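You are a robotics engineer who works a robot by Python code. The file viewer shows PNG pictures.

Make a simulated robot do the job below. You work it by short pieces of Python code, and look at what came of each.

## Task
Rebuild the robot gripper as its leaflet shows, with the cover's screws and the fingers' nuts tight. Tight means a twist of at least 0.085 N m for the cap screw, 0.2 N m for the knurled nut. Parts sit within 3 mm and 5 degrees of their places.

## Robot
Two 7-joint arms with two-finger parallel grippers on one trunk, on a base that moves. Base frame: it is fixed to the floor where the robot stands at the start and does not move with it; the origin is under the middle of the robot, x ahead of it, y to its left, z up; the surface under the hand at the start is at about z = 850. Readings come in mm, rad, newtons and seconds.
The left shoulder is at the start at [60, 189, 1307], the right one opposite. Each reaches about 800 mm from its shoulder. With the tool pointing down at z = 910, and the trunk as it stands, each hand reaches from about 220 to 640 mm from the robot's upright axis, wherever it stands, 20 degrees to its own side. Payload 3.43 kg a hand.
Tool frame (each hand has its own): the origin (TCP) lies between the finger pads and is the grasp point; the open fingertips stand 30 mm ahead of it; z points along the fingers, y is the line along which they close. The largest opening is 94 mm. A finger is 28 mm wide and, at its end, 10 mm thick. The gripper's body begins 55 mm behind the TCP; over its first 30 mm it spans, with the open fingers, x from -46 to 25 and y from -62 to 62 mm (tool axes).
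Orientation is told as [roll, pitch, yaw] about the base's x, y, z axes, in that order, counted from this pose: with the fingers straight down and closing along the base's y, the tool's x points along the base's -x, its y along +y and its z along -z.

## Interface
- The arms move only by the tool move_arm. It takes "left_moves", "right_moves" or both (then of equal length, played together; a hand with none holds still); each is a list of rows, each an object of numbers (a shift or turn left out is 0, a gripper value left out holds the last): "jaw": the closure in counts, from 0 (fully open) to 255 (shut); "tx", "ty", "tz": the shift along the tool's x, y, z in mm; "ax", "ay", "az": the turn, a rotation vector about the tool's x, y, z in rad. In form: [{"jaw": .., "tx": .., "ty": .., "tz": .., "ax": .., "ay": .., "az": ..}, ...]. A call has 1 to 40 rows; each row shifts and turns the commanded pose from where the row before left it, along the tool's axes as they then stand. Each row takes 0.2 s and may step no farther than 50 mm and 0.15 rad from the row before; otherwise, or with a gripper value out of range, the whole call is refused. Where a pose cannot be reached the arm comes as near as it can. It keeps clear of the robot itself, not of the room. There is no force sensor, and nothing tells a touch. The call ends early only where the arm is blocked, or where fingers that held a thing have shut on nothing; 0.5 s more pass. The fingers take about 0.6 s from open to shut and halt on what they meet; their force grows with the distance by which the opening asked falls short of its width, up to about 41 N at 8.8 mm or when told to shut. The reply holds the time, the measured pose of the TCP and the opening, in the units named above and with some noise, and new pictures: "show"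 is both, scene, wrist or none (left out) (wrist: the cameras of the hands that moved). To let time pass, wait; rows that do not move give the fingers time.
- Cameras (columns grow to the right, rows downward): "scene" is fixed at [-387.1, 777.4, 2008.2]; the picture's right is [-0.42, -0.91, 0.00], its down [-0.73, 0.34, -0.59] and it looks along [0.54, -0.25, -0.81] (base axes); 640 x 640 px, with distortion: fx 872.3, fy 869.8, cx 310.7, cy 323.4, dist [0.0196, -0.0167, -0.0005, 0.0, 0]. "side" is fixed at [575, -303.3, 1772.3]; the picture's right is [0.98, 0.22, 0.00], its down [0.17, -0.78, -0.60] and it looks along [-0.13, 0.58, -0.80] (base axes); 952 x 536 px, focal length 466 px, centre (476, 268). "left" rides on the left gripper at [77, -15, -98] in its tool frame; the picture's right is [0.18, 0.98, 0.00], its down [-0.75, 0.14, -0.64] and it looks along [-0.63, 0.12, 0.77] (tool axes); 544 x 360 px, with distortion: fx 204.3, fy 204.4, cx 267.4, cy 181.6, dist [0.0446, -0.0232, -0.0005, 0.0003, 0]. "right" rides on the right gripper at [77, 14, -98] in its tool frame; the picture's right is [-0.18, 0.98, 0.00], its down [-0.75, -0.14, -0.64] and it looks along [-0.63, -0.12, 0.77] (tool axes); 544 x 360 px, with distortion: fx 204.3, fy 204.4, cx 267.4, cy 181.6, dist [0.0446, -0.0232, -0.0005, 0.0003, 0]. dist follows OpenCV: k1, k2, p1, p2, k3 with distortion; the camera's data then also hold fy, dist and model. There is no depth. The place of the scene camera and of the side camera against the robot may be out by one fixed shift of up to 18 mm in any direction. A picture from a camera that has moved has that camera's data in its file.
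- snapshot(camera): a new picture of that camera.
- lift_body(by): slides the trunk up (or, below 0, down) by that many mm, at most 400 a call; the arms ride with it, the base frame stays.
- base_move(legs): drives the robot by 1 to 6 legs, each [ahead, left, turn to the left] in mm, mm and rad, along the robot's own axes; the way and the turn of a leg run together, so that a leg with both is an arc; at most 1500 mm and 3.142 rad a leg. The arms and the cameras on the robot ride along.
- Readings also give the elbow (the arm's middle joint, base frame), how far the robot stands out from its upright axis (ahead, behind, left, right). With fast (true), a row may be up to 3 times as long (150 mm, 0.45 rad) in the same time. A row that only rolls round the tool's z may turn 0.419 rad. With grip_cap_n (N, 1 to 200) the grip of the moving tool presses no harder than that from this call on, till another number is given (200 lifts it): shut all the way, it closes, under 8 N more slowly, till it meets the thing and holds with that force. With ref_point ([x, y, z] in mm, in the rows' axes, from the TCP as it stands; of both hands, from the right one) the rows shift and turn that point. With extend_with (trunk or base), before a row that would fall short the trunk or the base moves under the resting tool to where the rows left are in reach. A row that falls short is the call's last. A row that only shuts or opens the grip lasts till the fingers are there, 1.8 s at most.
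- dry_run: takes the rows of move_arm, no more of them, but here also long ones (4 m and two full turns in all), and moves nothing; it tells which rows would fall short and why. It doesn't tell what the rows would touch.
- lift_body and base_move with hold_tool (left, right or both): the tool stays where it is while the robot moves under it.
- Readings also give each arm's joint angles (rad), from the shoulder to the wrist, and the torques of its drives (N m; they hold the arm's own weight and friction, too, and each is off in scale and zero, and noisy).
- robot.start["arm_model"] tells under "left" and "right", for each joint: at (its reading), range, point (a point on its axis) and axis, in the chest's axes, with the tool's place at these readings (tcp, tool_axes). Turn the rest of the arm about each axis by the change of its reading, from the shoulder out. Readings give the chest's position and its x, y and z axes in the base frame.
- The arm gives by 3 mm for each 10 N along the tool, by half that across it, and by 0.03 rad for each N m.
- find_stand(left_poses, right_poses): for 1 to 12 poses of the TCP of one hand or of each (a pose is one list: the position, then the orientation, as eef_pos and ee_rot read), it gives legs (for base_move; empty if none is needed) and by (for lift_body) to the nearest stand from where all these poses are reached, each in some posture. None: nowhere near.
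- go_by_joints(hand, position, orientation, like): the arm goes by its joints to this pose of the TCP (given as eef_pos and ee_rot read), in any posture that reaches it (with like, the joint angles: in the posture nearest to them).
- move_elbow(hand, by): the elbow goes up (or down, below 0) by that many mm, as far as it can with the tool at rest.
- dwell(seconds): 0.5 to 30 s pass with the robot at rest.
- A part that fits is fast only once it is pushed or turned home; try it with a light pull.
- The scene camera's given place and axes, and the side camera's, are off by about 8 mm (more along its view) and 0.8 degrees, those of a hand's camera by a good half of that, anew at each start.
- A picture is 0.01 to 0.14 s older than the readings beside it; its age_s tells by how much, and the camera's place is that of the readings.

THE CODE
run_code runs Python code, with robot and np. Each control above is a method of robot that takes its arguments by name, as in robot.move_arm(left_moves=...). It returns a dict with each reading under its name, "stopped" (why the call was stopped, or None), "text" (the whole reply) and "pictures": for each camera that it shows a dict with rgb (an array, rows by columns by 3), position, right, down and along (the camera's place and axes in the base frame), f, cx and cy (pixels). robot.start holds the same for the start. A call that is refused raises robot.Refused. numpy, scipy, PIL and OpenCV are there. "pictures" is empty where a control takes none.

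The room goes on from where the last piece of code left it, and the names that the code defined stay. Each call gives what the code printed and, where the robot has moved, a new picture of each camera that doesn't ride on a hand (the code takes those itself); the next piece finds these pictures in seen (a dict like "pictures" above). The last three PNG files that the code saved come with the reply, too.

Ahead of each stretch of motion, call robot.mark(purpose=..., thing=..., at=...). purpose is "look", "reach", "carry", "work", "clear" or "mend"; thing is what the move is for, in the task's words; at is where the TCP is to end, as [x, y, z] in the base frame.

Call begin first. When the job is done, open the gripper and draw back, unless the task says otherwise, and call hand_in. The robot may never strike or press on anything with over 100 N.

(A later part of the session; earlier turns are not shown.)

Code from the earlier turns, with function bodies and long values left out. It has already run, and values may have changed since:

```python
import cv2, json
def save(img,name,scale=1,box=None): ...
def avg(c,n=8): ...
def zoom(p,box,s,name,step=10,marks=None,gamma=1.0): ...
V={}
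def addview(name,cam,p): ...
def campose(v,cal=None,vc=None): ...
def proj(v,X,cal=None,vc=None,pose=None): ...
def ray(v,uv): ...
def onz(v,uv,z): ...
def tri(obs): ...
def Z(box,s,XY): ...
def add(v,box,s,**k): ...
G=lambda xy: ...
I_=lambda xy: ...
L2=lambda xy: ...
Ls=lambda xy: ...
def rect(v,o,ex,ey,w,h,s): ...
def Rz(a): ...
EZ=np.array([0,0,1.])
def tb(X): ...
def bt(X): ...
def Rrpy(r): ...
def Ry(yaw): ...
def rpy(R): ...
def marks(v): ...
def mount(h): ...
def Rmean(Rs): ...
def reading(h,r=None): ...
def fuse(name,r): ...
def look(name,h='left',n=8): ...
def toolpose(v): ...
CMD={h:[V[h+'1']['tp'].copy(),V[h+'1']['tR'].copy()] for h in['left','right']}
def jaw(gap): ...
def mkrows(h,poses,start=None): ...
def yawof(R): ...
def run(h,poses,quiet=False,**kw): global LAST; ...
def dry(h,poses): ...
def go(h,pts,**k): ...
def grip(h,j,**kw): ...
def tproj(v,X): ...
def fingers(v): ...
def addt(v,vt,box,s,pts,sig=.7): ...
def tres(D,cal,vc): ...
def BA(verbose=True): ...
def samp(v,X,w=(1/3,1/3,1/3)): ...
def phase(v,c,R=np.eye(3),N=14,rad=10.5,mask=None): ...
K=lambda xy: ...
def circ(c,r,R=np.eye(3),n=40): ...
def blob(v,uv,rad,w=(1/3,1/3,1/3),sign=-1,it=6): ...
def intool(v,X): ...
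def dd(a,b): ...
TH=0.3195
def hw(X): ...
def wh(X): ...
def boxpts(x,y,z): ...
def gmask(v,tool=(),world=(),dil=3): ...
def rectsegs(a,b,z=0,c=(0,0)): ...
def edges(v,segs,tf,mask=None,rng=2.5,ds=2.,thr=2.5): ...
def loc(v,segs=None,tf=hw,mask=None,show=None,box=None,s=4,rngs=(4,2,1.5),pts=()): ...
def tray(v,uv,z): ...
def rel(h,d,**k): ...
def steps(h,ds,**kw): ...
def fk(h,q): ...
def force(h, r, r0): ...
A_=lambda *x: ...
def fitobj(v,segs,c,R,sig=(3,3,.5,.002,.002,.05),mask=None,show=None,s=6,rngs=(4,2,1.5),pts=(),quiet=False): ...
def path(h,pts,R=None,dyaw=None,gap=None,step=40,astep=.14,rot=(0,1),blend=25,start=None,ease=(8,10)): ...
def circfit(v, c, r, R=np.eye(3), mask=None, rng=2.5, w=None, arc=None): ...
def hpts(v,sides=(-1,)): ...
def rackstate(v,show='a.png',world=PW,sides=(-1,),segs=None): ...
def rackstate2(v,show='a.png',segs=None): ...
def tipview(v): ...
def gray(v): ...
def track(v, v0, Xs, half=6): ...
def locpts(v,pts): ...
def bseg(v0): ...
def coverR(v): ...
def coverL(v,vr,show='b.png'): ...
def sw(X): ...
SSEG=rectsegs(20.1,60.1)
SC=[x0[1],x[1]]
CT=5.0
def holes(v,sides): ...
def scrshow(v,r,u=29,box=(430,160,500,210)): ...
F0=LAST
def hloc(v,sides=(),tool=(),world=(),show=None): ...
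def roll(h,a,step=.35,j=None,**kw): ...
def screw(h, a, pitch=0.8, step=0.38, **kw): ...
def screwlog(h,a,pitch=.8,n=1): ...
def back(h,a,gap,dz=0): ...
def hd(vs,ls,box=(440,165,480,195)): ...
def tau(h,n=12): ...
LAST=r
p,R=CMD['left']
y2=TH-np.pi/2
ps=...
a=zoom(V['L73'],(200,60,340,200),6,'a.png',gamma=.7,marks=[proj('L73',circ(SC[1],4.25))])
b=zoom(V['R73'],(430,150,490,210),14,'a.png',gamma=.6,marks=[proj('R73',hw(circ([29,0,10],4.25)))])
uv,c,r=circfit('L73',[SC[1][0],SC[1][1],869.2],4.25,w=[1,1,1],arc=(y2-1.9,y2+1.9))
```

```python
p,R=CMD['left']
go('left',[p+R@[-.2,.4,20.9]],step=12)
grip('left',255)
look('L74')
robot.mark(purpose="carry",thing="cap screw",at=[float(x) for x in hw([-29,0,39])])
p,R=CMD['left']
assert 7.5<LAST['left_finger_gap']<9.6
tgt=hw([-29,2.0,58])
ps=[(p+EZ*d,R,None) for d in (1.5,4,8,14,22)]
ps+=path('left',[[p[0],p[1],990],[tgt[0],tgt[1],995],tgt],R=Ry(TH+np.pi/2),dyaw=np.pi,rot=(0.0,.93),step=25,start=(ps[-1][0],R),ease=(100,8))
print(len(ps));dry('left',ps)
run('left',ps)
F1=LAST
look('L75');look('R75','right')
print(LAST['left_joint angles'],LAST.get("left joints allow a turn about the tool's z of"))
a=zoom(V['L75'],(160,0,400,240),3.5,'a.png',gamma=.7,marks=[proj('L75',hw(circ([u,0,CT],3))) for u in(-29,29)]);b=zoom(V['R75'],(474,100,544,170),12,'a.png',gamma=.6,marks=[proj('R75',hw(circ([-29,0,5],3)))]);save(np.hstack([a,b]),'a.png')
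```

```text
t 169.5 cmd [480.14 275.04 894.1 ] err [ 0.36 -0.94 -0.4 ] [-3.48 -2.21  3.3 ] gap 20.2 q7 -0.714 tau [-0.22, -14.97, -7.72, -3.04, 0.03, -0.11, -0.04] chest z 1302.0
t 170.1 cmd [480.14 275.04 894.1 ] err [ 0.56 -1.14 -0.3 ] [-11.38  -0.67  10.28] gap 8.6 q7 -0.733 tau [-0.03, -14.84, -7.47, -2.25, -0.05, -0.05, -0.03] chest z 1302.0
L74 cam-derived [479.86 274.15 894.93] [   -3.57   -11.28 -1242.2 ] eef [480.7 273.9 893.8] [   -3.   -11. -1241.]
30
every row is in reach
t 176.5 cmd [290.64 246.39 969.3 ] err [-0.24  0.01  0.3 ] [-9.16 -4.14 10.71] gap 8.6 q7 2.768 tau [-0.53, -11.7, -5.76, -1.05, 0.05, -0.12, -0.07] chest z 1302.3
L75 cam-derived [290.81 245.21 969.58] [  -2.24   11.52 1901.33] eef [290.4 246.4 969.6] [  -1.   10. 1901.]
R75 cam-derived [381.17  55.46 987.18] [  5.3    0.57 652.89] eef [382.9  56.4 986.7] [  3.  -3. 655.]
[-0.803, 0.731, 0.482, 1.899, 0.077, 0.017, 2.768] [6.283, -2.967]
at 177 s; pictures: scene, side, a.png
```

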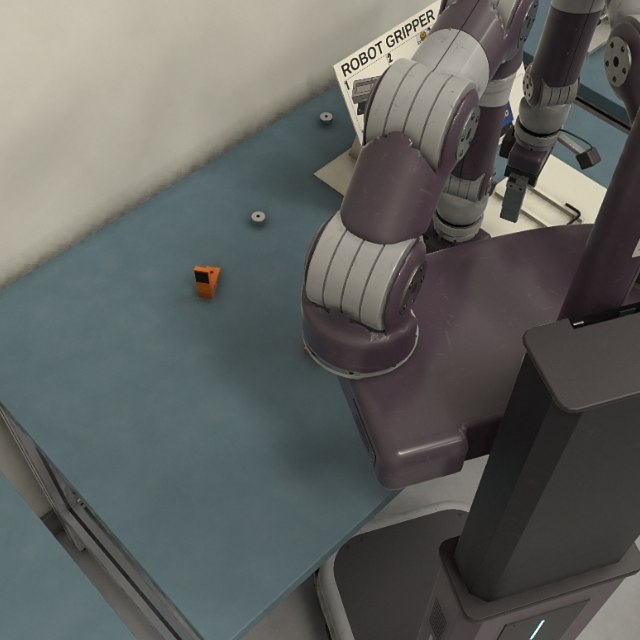

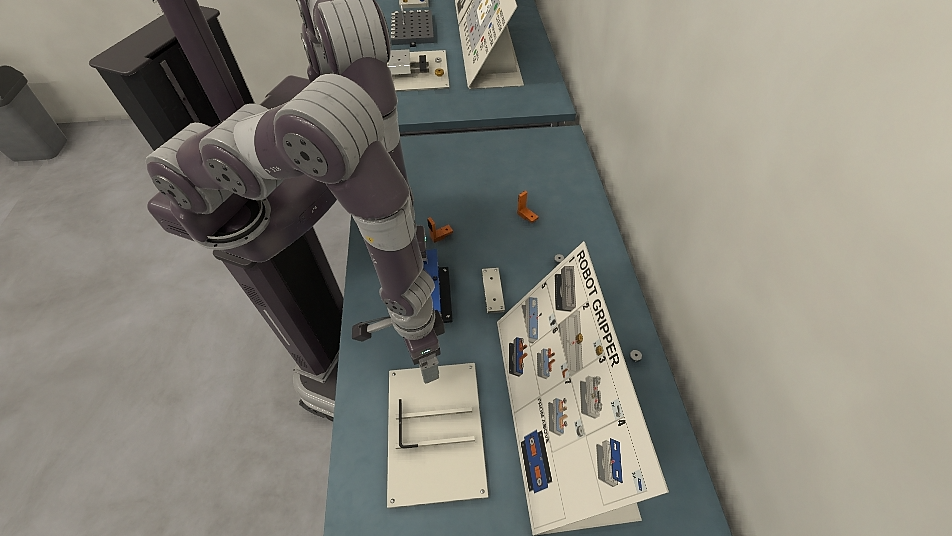

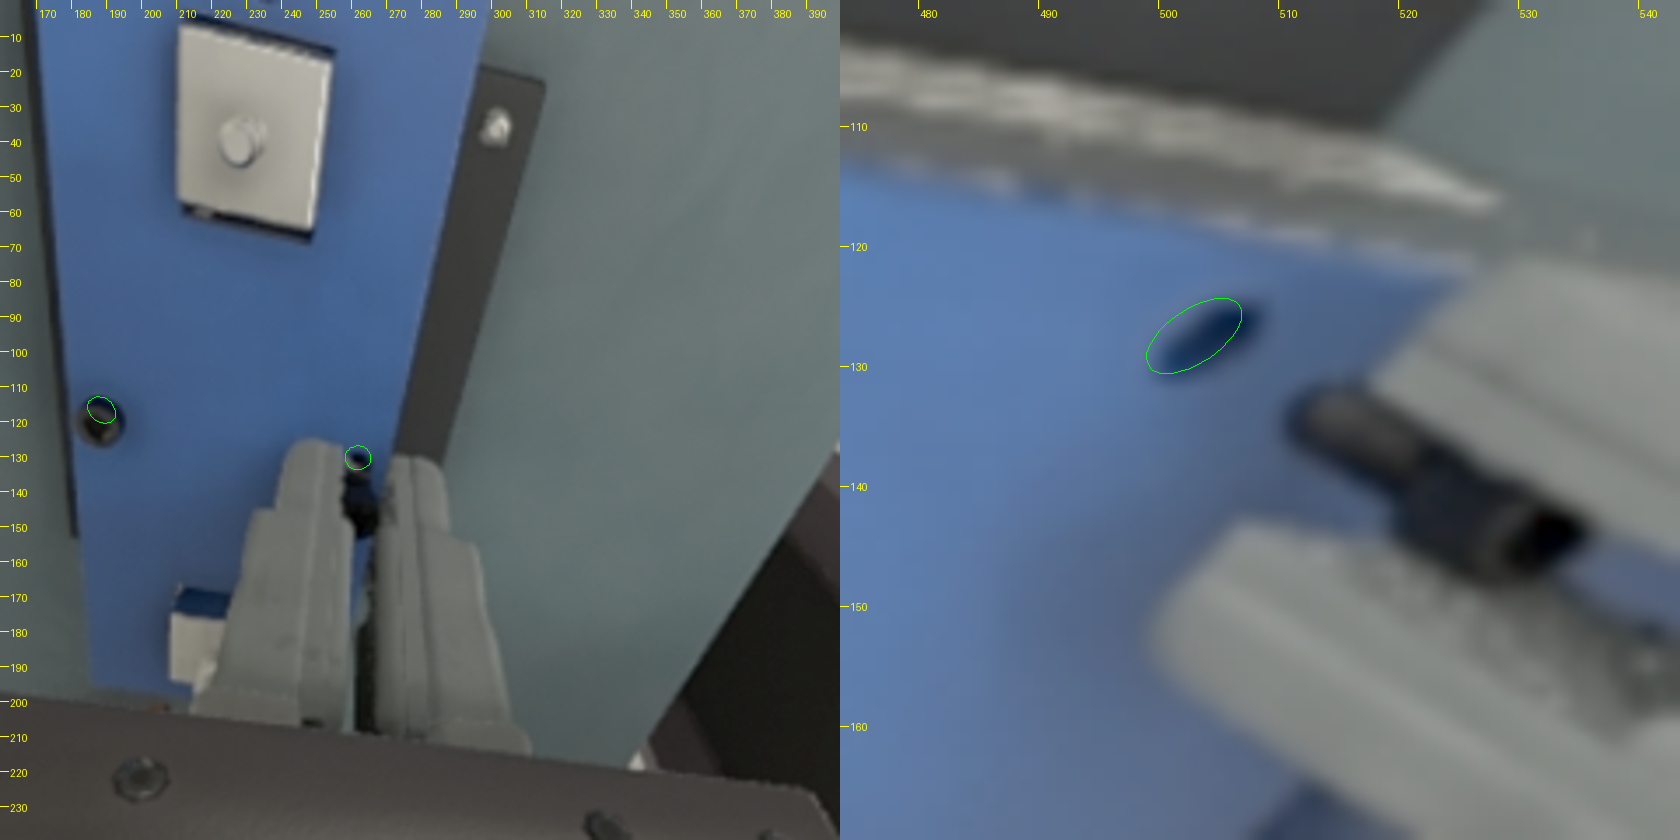

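```python
p,R=hloc('L75')
tip=p+R@[0,0,41.5];print('tip',wh(tip))
uvh=circfit('R75',hw([-29,0,CT]),3,w=(0,1,1))[0];d=uvh-proj('R75',hw([-29,0,CT]));print(uvh,d)
a=zoom(V['L75'],(240,115,285,165),16,'a.png',gamma=.5,marks=[proj('L75',hw(circ([-29,0,CT],3))),proj('L75',circ(tip,2.5)),proj('L75',circ(p+R@[0,0,25.5],4.5))])
b=zoom(V['R75'],(490,110,544,160),16,'a.png',gamma=.6,marks=[proj('R75',hw(circ([-29,0,5],3)))+d,proj('R75',circ(tip,2.5))+d,proj('R75',circ(p+R@[0,0,25.5],4.5))+d,proj('R75',hw(np.array([[-29,0,5],[-29,0,35]])))+d]);save(np.hstack([a,b]),'a.png')
```

```text
L75 vc [-1.24 -1.91 -0.28] [0.02 7.59 0.26] | 0:-0.04(37) 2:0.09(55) 4:0.46(21) 5:-0.27(20) 6:-0.04(21) 7:-0.28(20)
  true-cmd [ 0.39 -2.11 -0.7 ] [-12.63   0.26  15.52] tcp [-28.61  -0.11  57.3 ] yaw rel 1.586
tip [-28.78  -0.6   15.8 ]
[504.36 127.97] [1.35 0.45]
at 177 s; pictures: a.png
```

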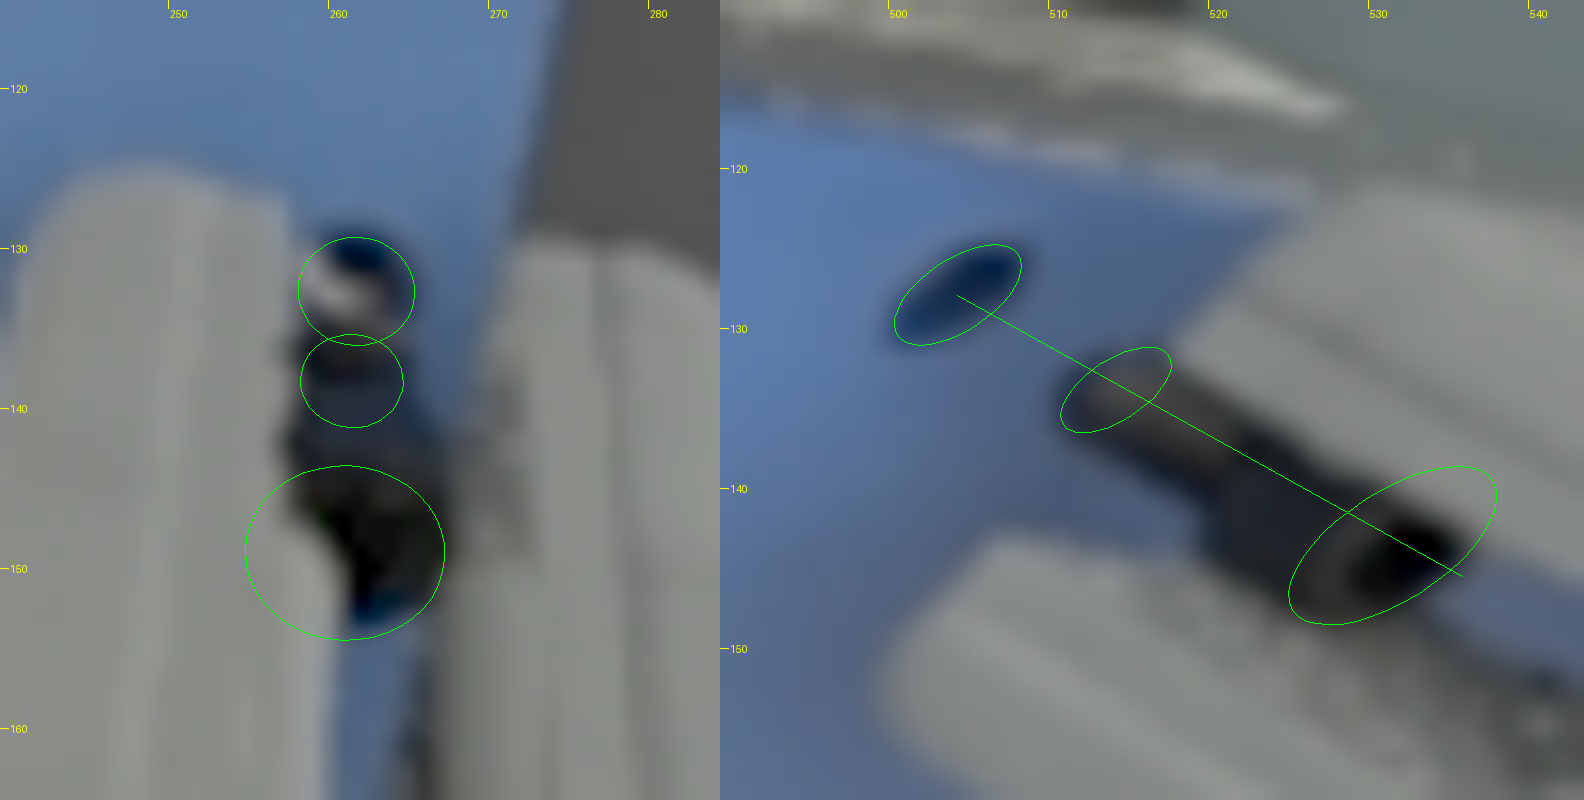

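```python
steps('left',[[-.2,.5,-5],[0,0,-4],[0,0,-2.5],[0,0,-2]])
f=force('left',LAST,F1);print(f)
if f[2]<5:
    steps('left',[[0,0,-2.5],[0,0,-2]])
    print(force('left',LAST,F1))
look('L76');look('R76','right');hloc('L76')
scrshow('L76','R76',-29,(474,105,544,155))
```

```text
t 177.5 cmd [290.29 246.8  955.8 ] err [ 0.31 -1.5   3.  ] [-11.69  -6.03   8.72] gap 8.6 q7 2.744 tau [0.42, -8.93, -4.85, -0.62, 0.01, -0.09, -0.01] chest z 1303.4
[-2.77 -0.97  6.33]
L76 cam-derived [291.35 244.73 958.97] [  -2.87   11.61 1898.58] eef [290.6 245.3 958.8] [  -2.   13. 1899.]
R76 cam-derived [380.8   55.65 987.4 ] [  4.97   0.39 652.91] eef [382.5  57.1 986.7] [  3.  -3. 655.]
L76 vc [-0.83 -1.1  -0.27] [-0.    5.65  0.27] | 0:-0.12(35) 2:0.12(49) 4:0.49(21) 5:-0.24(20) 6:0.00(21) 7:-0.16(20)
  true-cmd [ 0.41 -2.9   2.6 ] [-13.09  -2.27  11.9 ] tcp [-28.79  -0.4   47.1 ] yaw rel 1.583
at 178 s; pictures: scene, side, a.png
```

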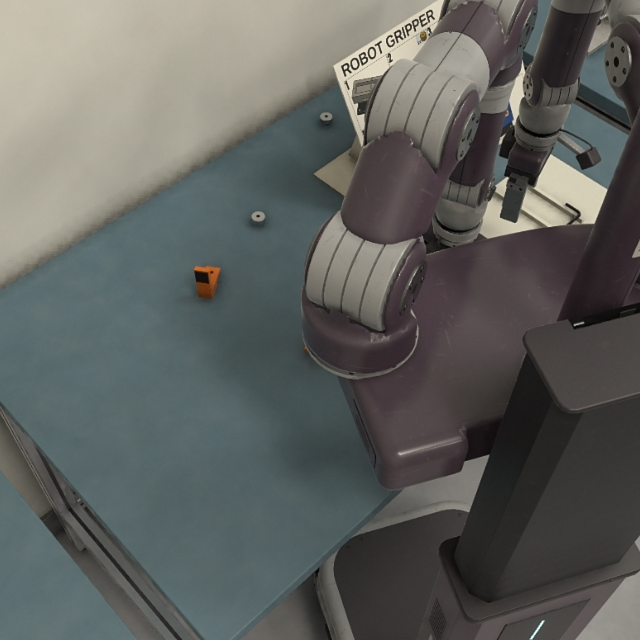

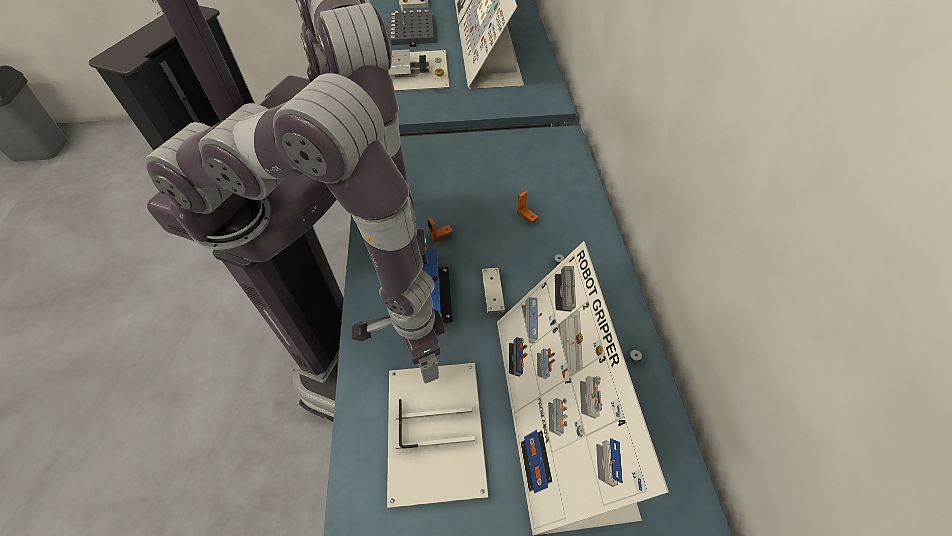

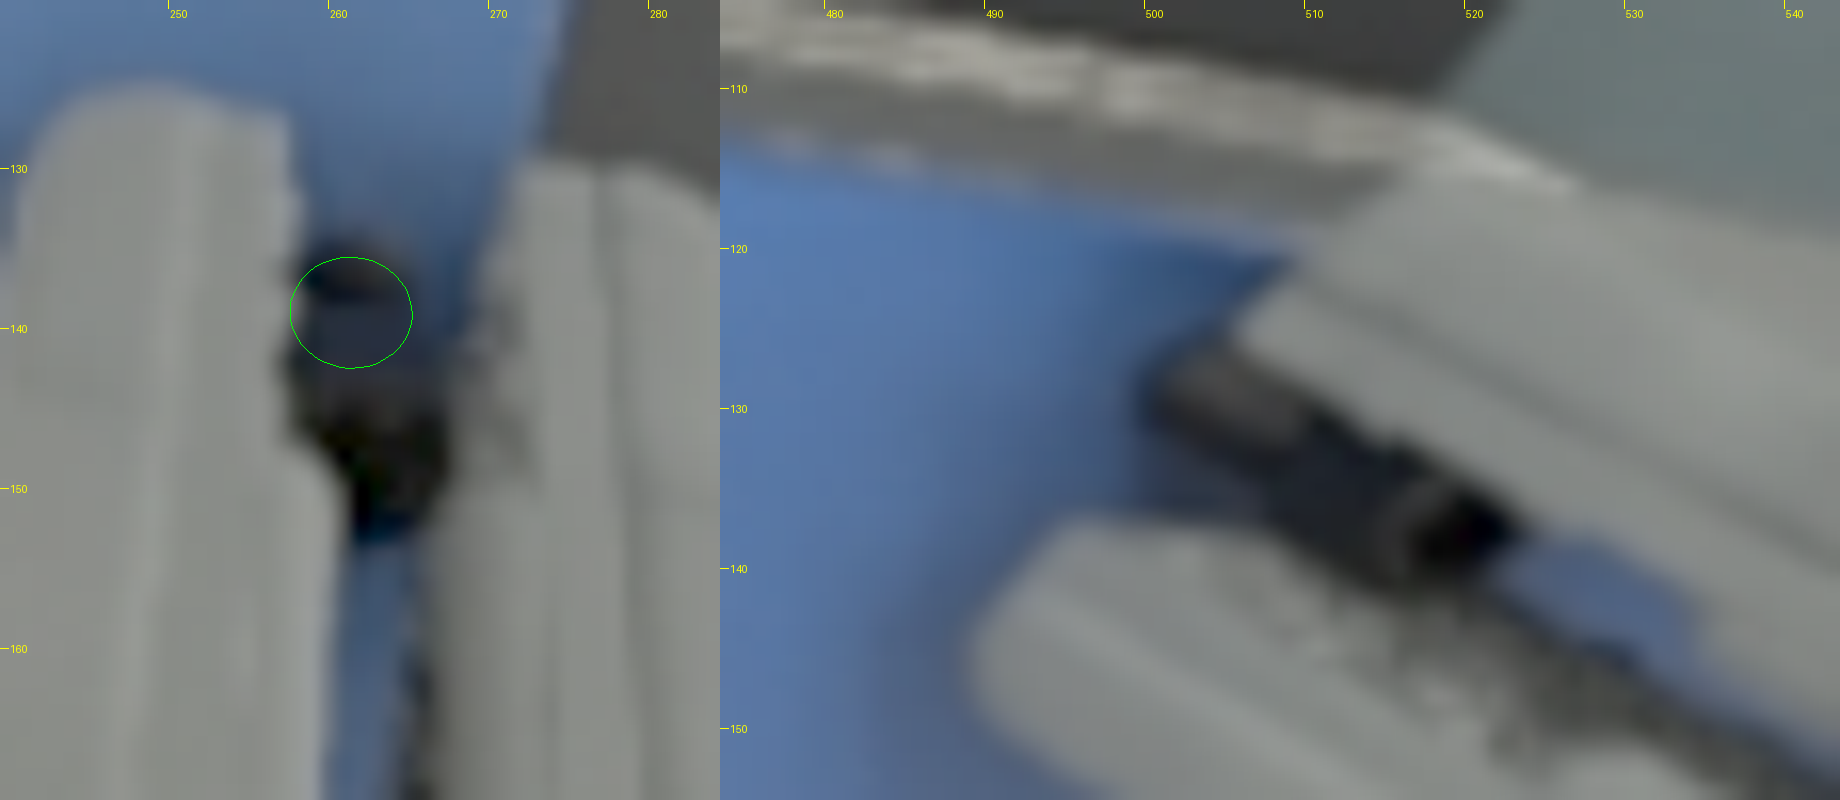

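```python
p,R=toolpose('L76');tip=p+R@[0,0,42];print(wh(tip))
# shift between the two right pictures, from the still parts
def shift(a,b,box):
    A=V[a]['rgb'][box[1]:box[3],box[0]:box[2]].astype(np.float32).mean(2);B=V[b]['rgb'][box[1]:box[3],box[0]:box[2]].astype(np.float32).mean(2)
    M=np.eye(2,3,dtype=np.float32);cv2.findTransformECC(A,B,M,cv2.MOTION_TRANSLATION,(3,100,1e-6),None,3);return M[:,2]
s=shift('R75','R76',(400,95,490,170));print(s)
d2=d+s+proj('R75',hw([-29,0,5]))-proj('R76',hw([-29,0,5]))
ims=[zoom(V[v],(250,125,275,150),24,'a.png',gamma=.45,marks=[proj(v,hw(circ([-29,0,CT],3)))]) for v in('L75','L76')]
ims2=[zoom(V[v],(494,118,519,143),24,'a.png',gamma=.5,marks=[proj(v,hw(circ([-29,0,CT],3)))+dd]) for v,dd in(('R75',d),('R76',d2))]
save(np.vstack([np.hstack(ims),np.hstack(ims2)]),'a.png')
for e in np.eye(3): print(e,proj('R76',hw(np.array([-29,0,5])+e))-proj('R76',hw([-29,0,5])),proj('L76',hw(np.array([-29,0,5])+e))-proj('L76',hw([-29,0,5])))
```

```text
[-28.87  -0.95   5.1 ]
[-0.63  0.1 ]
[1. 0. 0.] [-0.93  1.03] [-1.26 -0.22]
[0. 1. 0.] [0.94 0.16] [-0.22  1.13]
[0. 0. 1.] [0.95 0.51] [-0.02  0.61]
at 178 s; pictures: a.png
```

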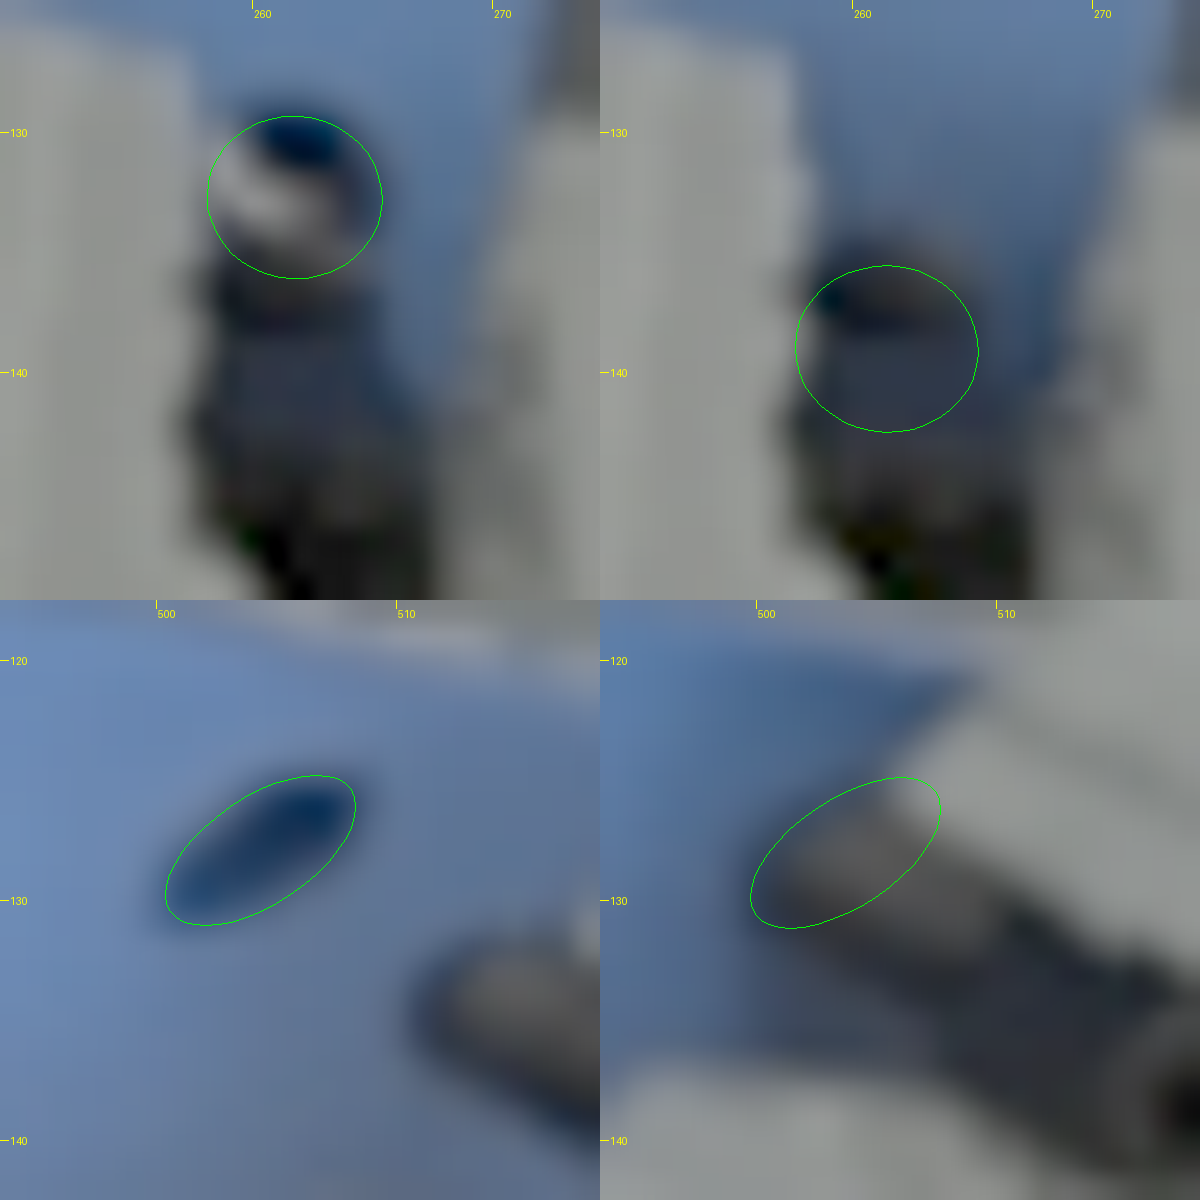

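```python
steps('left',[[-.15,.6,2],[-.15,.7,0],[0,0,-1],[0,0,-1]])
f=force('left',LAST,F1);print(f)
e=reading('left')[0]-CMD['left'][0]
if f[2]<4.5 and e[2]<2:
    steps('left',[[0,0,-2],[0,0,-2]])
    print(force('left',LAST,F1))
look('L77');look('R77','right');hloc('L77')
scrshow('L77','R77',-29,(474,105,544,155))
```

```text
t 178.6 cmd [289.6  247.94 955.8 ] err [ 0.   -1.44 -0.1 ] [-9.79 -5.4   8.71] gap 8.6 q7 2.731 tau [-0.39, -11.95, -6.37, -0.27, -0.01, -0.14, -0.03] chest z 1302.4
[-0.55 -0.91 -3.05]
t 179.4 cmd [289.6  247.94 951.8 ] err [ 0.8  -0.84 -0.2 ] [-11.05  -7.93   8.73] gap 8.6 q7 2.731 tau [-0.2, -11.18, -5.21, -1.09, 0.08, 0.13, -0.02] chest z 1302.4
[-0.55 -0.75  1.03]
L77 cam-derived [289.59 246.12 951.81] [  -3.83   12.16 1898.18] eef [290.4 247.1 951.6] [  -4.   13. 1899.]
R77 cam-derived [381.35  55.46 987.27] [  5.34   0.76 652.99] eef [383.   57.  986.5] [  3.  -3. 655.]
L77 vc [-1.1  -0.73 -1.07] [0.01 6.11 0.24] | 0:-0.10(33) 2:0.09(47) 4:0.43(21) 5:-0.13(20) 6:-0.03(21) 7:-0.15(20)
  true-cmd [ 0.52 -2.54  0.28] [-13.06  -3.47  12.03] tcp [-28.98   1.26  40.78] yaw rel 1.583
at 179 s; pictures: scene, side, a.png
```

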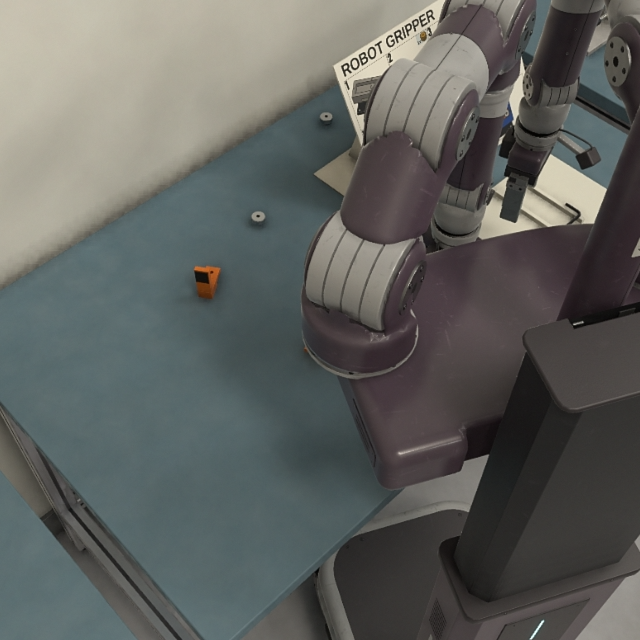

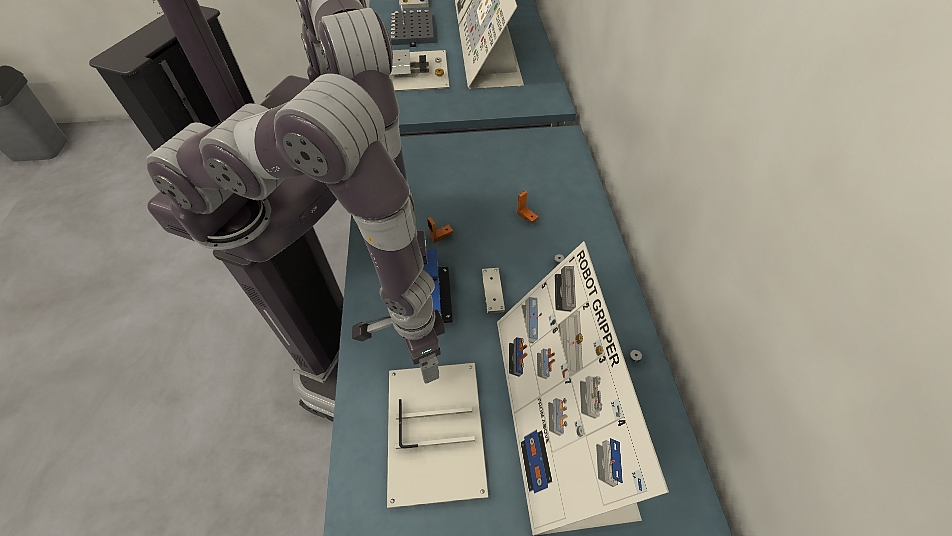

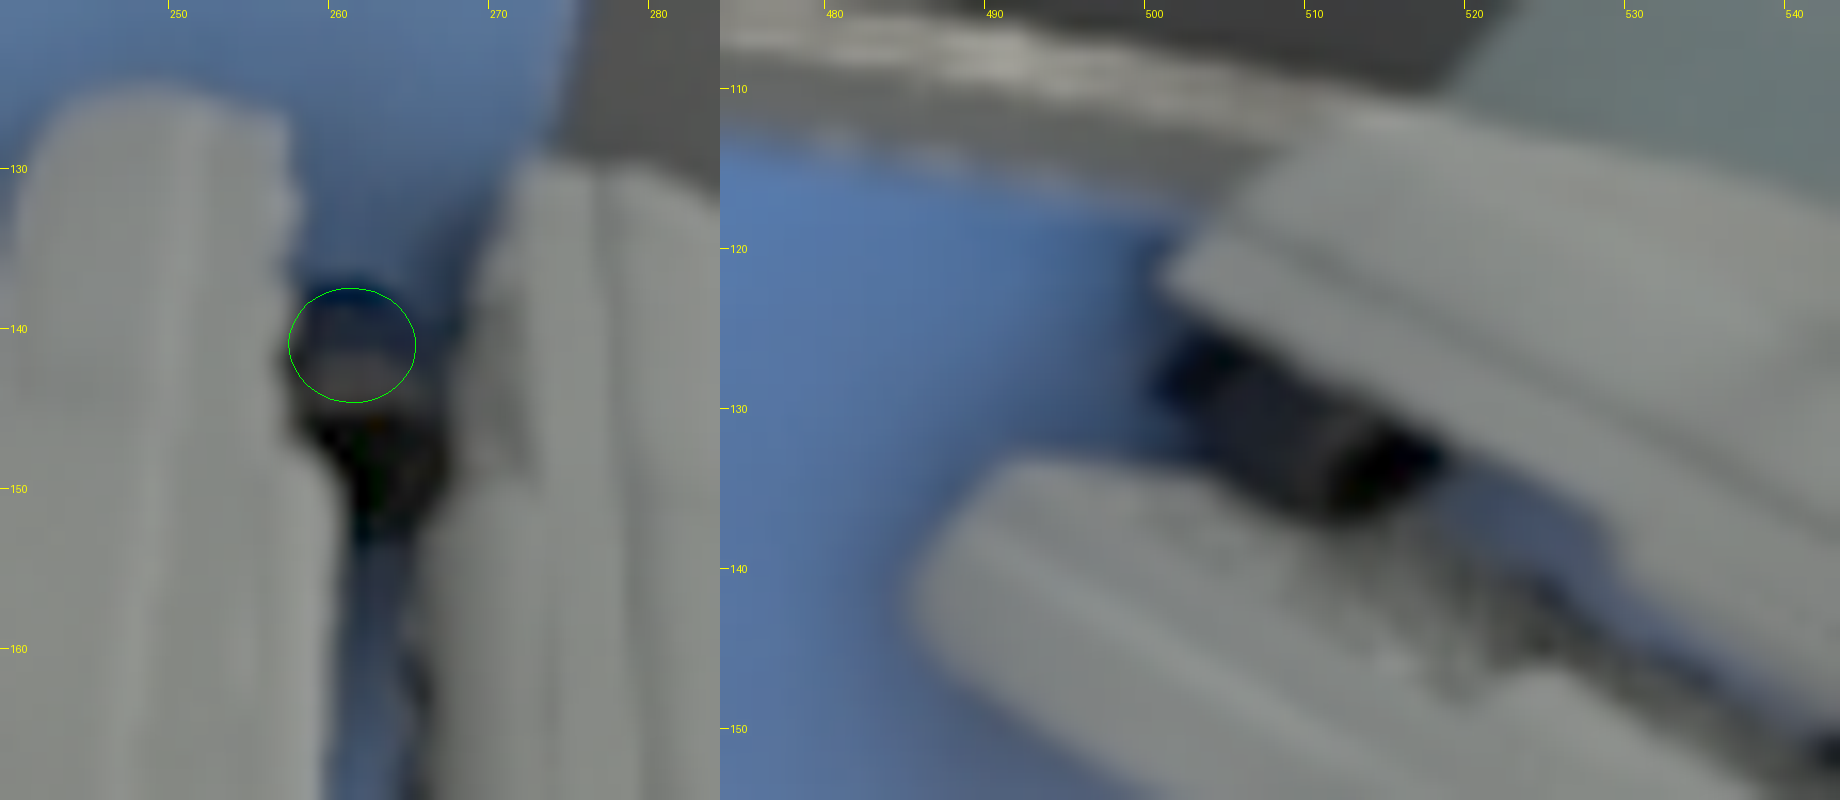

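```python
robot.mark(purpose="work",thing="cap screw",at=[float(x) for x in hw([-29,0,38.5])])
steps('left',[[0,-.5,-1.8]]);print(force('left',LAST,F1))
p,R=CMD['left']
dry('left',[(p,R@Rz(5.76*k/15),None) for k in range(1,16)])
roll('left',-5.76,step=.39)
print(LAST['left_joint angles'],force('left',LAST,F1),LAST.get("left joints allow a turn about the tool's z of"))
steps('left',[[0,0,2.6]]);print(force('left',LAST,F1))
look('L78');look('R78','right');print(wh(V['L78']['tp']))
scrshow('L78','R78',-29,(474,105,544,155))
```

```text
t 179.8 cmd [289.76 247.47 950.  ] err [ 0.54 -0.37  1.6 ] [-11.05  -7.93   8.73] gap 8.6 q7 2.726 tau [-0.16, -9.33, -4.31, -0.64, 0.04, 0.1, -0.06] chest z 1302.6
[-0.76 -0.88  6.14]
every row is in reach
t 183.3 cmd [289.76 247.47 950.  ] err [-0.26 -0.77  0.6 ] [-6.22 -2.51  9.51] gap 8.6 q7 -0.527 tau [0.22, -10.59, -5.11, -1.18, -0.06, 0.05, -0.07] chest z 1302.5
[-0.803, 0.768, 0.527, 1.836, -2.388, -0.003, -0.527] [-1.33 -0.15  3.8 ] [2.793, -6.283]
t 183.7 cmd [289.76 247.47 952.6 ] err [-0.26 -0.77 -2.  ] [-4.9  -1.01  9.51] gap 8.6 q7 -0.527 tau [-0.7, -13.23, -7.87, -1.62, 0.1, 0.22, 0.02] chest z 1302.3
[-0.66  1.24 -5.18]
L78 cam-derived [289.83 243.87 950.53] [   2.75    2.68 2423.93] eef [289.5 246.7 950.6] [   3.    4. 2423.]
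R78 cam-derived [382.27  55.88 987.47] [  3.54  -1.53 651.94] eef [383.7  56.7 986.5] [  3.  -3. 655.]
[-30.27   1.26  39.27]
at 184 s; pictures: scene, side, a.png
```

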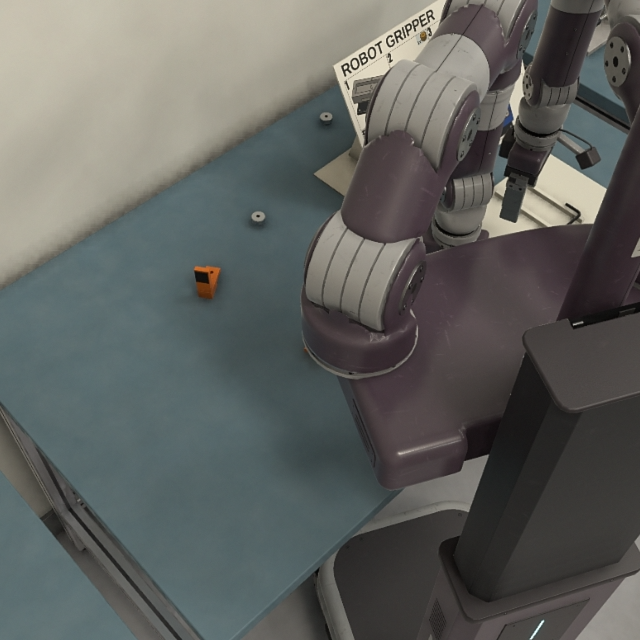

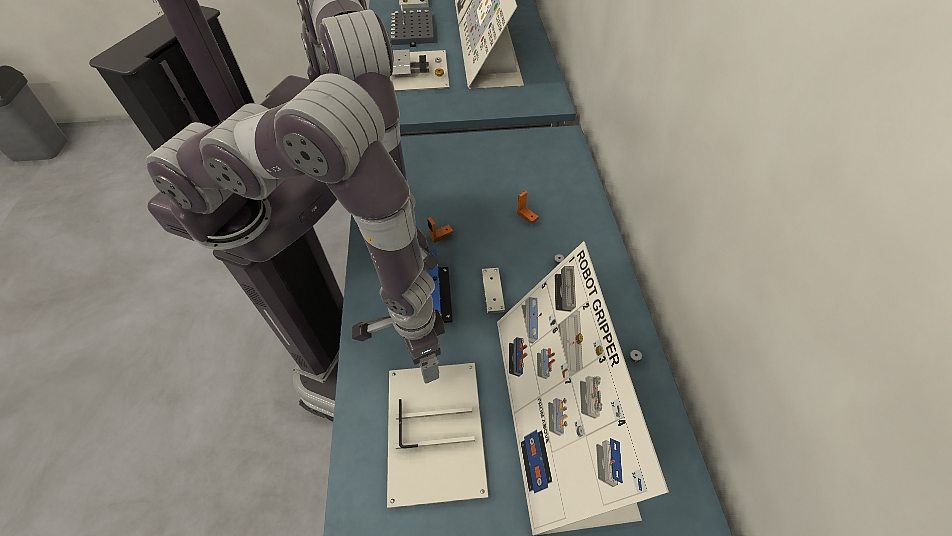

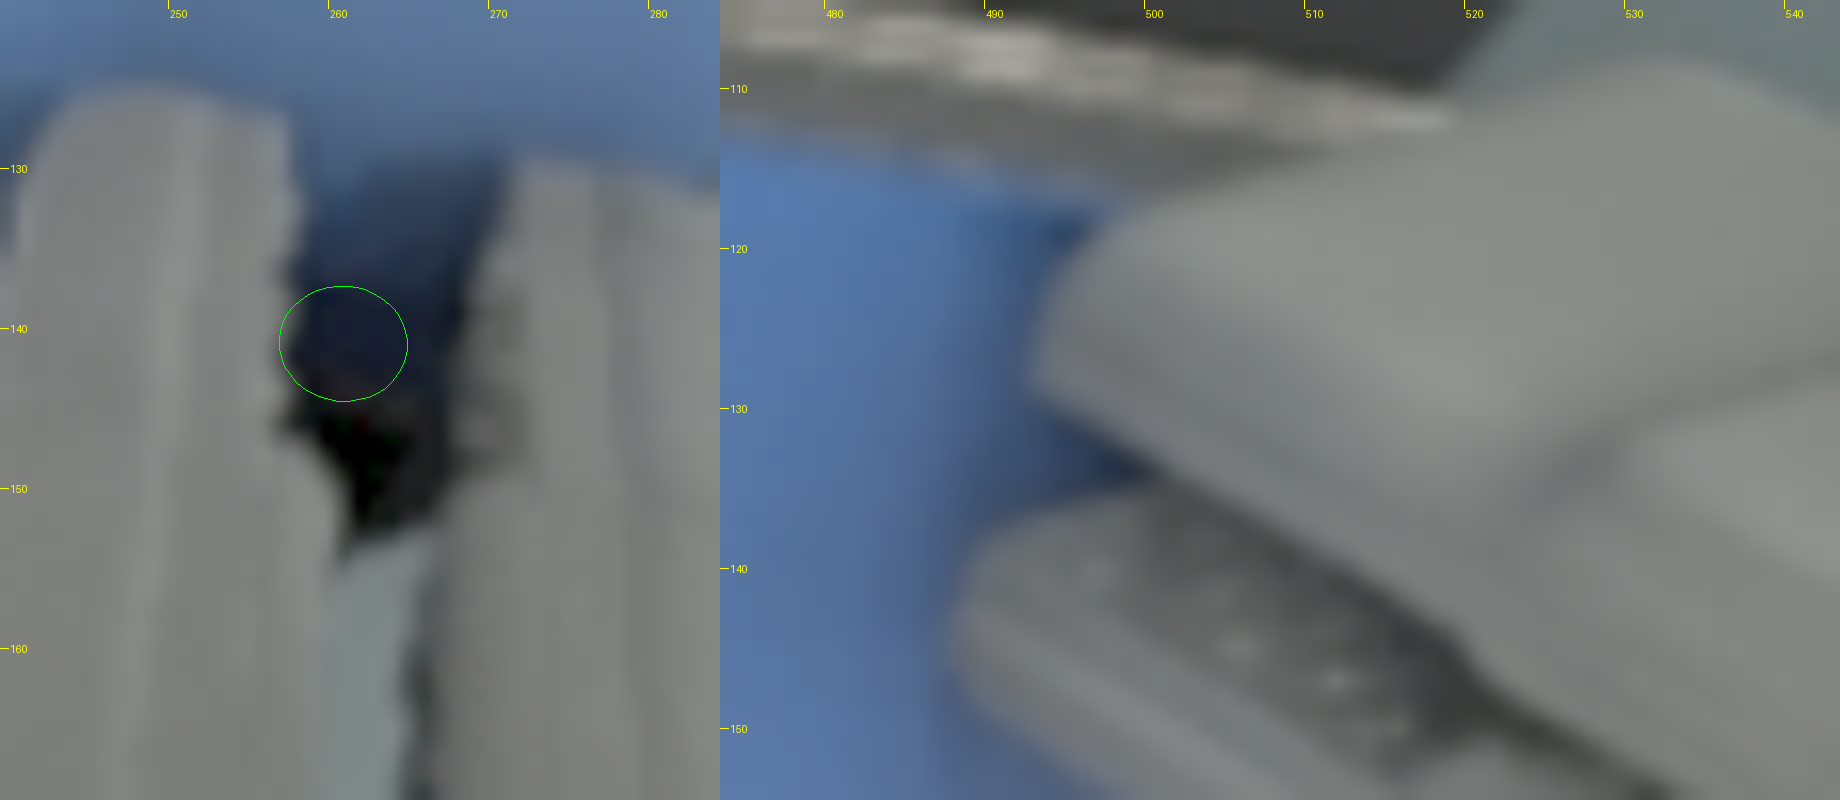

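```python
def can(h,a):
    p,R=CMD[h];n=int(np.ceil(abs(a)/.41))
    r=robot.dry_run(**{h+'_moves':mkrows(h,[(p,R@Rz(-a*k/n),None) for k in range(1,n+1)])})
    return 'every row is in reach' in r['text']
def best(h,opts):
    for a in opts:
        if can(h,a): return a
def info(F): print('   ',LAST['left_joint angles'],force('left',LAST,F),LAST.get("left joints allow a turn about the tool's z of"))
steps('left',[[0,0,-2.4]])
a=best('left',[-2.094,-1.047]);print(a);tot=5.76
if a: roll('left',a,step=.41);tot-=a;info(F1)
for i in range(2):
    b=best('left',[7.33,6.283,5.236]);back('left',b,17);info(F1)
    grip('left',255)
    a=best('left',[-7.33,-6.283,-5.236,-4.19]);roll('left',a,step=.41);tot-=a;print(b,a,tot);info(F1)
look('L79');look('R79','right');print(wh(V['L79']['tp']))
scrshow('L79','R79',-29,(474,105,544,155))
```

```text
t 184.2 cmd [289.76 247.47 950.2 ] err [-0.26 -0.77  0.4 ] [-6.22 -2.51  9.51] gap 8.6 q7 -0.531 tau [0.18, -10.98, -5.74, -0.8, -0.01, 0.23, -0.09] chest z 1303.0
-2.094
t 186.0 cmd [289.76 247.47 950.2 ] err [ 2.84 -2.07 -0.3 ] [-15.47 -16.78   7.41] gap 8.6 q7 -2.126 tau [-2.24, -9.7, -3.75, 1.82, -0.04, -1.46, -0.03] chest z 1302.7
    [-0.806, 0.757, 0.545, 1.836, -2.88, 0.021, -2.126] [ 6.29 -3.29 -1.  ] [0.698, -6.283]
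t 190.5 cmd [289.76 247.47 950.2 ] err [ 0.94 -1.27  0.8 ] [-9.6  -7.27 16.74] gap 16.8 q7 1.44 tau [0.0, -11.44, -6.0, -0.38, -0.11, -0.15, -0.04] chest z 1301.9
    [-0.805, 0.759, 0.543, 1.829, 0.888, -0.002, 1.44] [-0.85 -1.55 -2.49] [6.283, -3.491]
t 191.0 cmd [289.76 247.47 950.2 ] err [ 1.74 -1.67  0.5 ] [-6.69 -7.83  8.73] gap 8.7 q7 1.436 tau [-0.7, -10.6, -5.67, 0.41, -0.02, 0.54, -0.03] chest z 1301.9
t 195.3 cmd [289.76 247.47 950.2 ] err [ 2.24 -0.07 -1.1 ] [-12.65  -3.17   6.52] gap 8.7 q7 -3.03 tau [-0.27, -12.07, -5.98, 0.07, 0.13, -0.08, -0.02] chest z 1301.5
7.33 -7.33 15.184
    [-0.801, 0.747, 0.569, 1.812, -1.984, -0.003, -3.03] [-0.36 -2.55 -5.46] [0.698, -6.283]
t 199.9 cmd [289.76 247.47 950.2 ] err [ 0.34 -1.77  0.4 ] [-9.8  -3.15 17.73] gap 16.8 q7 1.072 tau [-0.17, -11.52, -5.83, -1.38, -0.1, -0.02, -0.03] chest z 1301.9
    [-0.801, 0.757, 0.543, 1.829, 1.253, 0.003, 1.072] [0.1  0.71 1.27] [6.283, -3.491]
t 200.4 cmd [289.76 247.47 950.2 ] err [ 0.84 -2.17 -0.1 ] [-7.66 -2.52  7.72] gap 8.6 q7 1.068 tau [-0.5, -12.16, -5.74, -0.63, -0.08, 0.23, -0.04] chest z 1301.9
t 204.5 cmd [289.76 247.47 950.2 ] err [ 2.04 -1.47 -1.1 ] [-7.61 -5.67 -1.5 ] gap 8.5 q7 -2.576 tau [-0.51, -11.49, -6.06, 0.65, 0.04, -0.63, -0.06] chest z 1301.9
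7.33 -7.33 22.514
    [-0.805, 0.763, 0.543, 1.826, -2.442, 0.002, -2.576] [ 0.74 -3.07 -6.3 ] [0.698, -6.283]
L79 cam-derived [290.75 244.13 949.06] [ -8.72  -2.38 318.82] eef [291.8 246.  949.1] [ -9.  -3. 318.]
R79 cam-derived [383.1   55.73 987.26] [  3.79  -0.17 653.52] eef [384.1  56.1 987.1] [  3.  -3. 655.]
[-28.81   0.54  37.78]
at 204 s; pictures: scene, side, a.png
```

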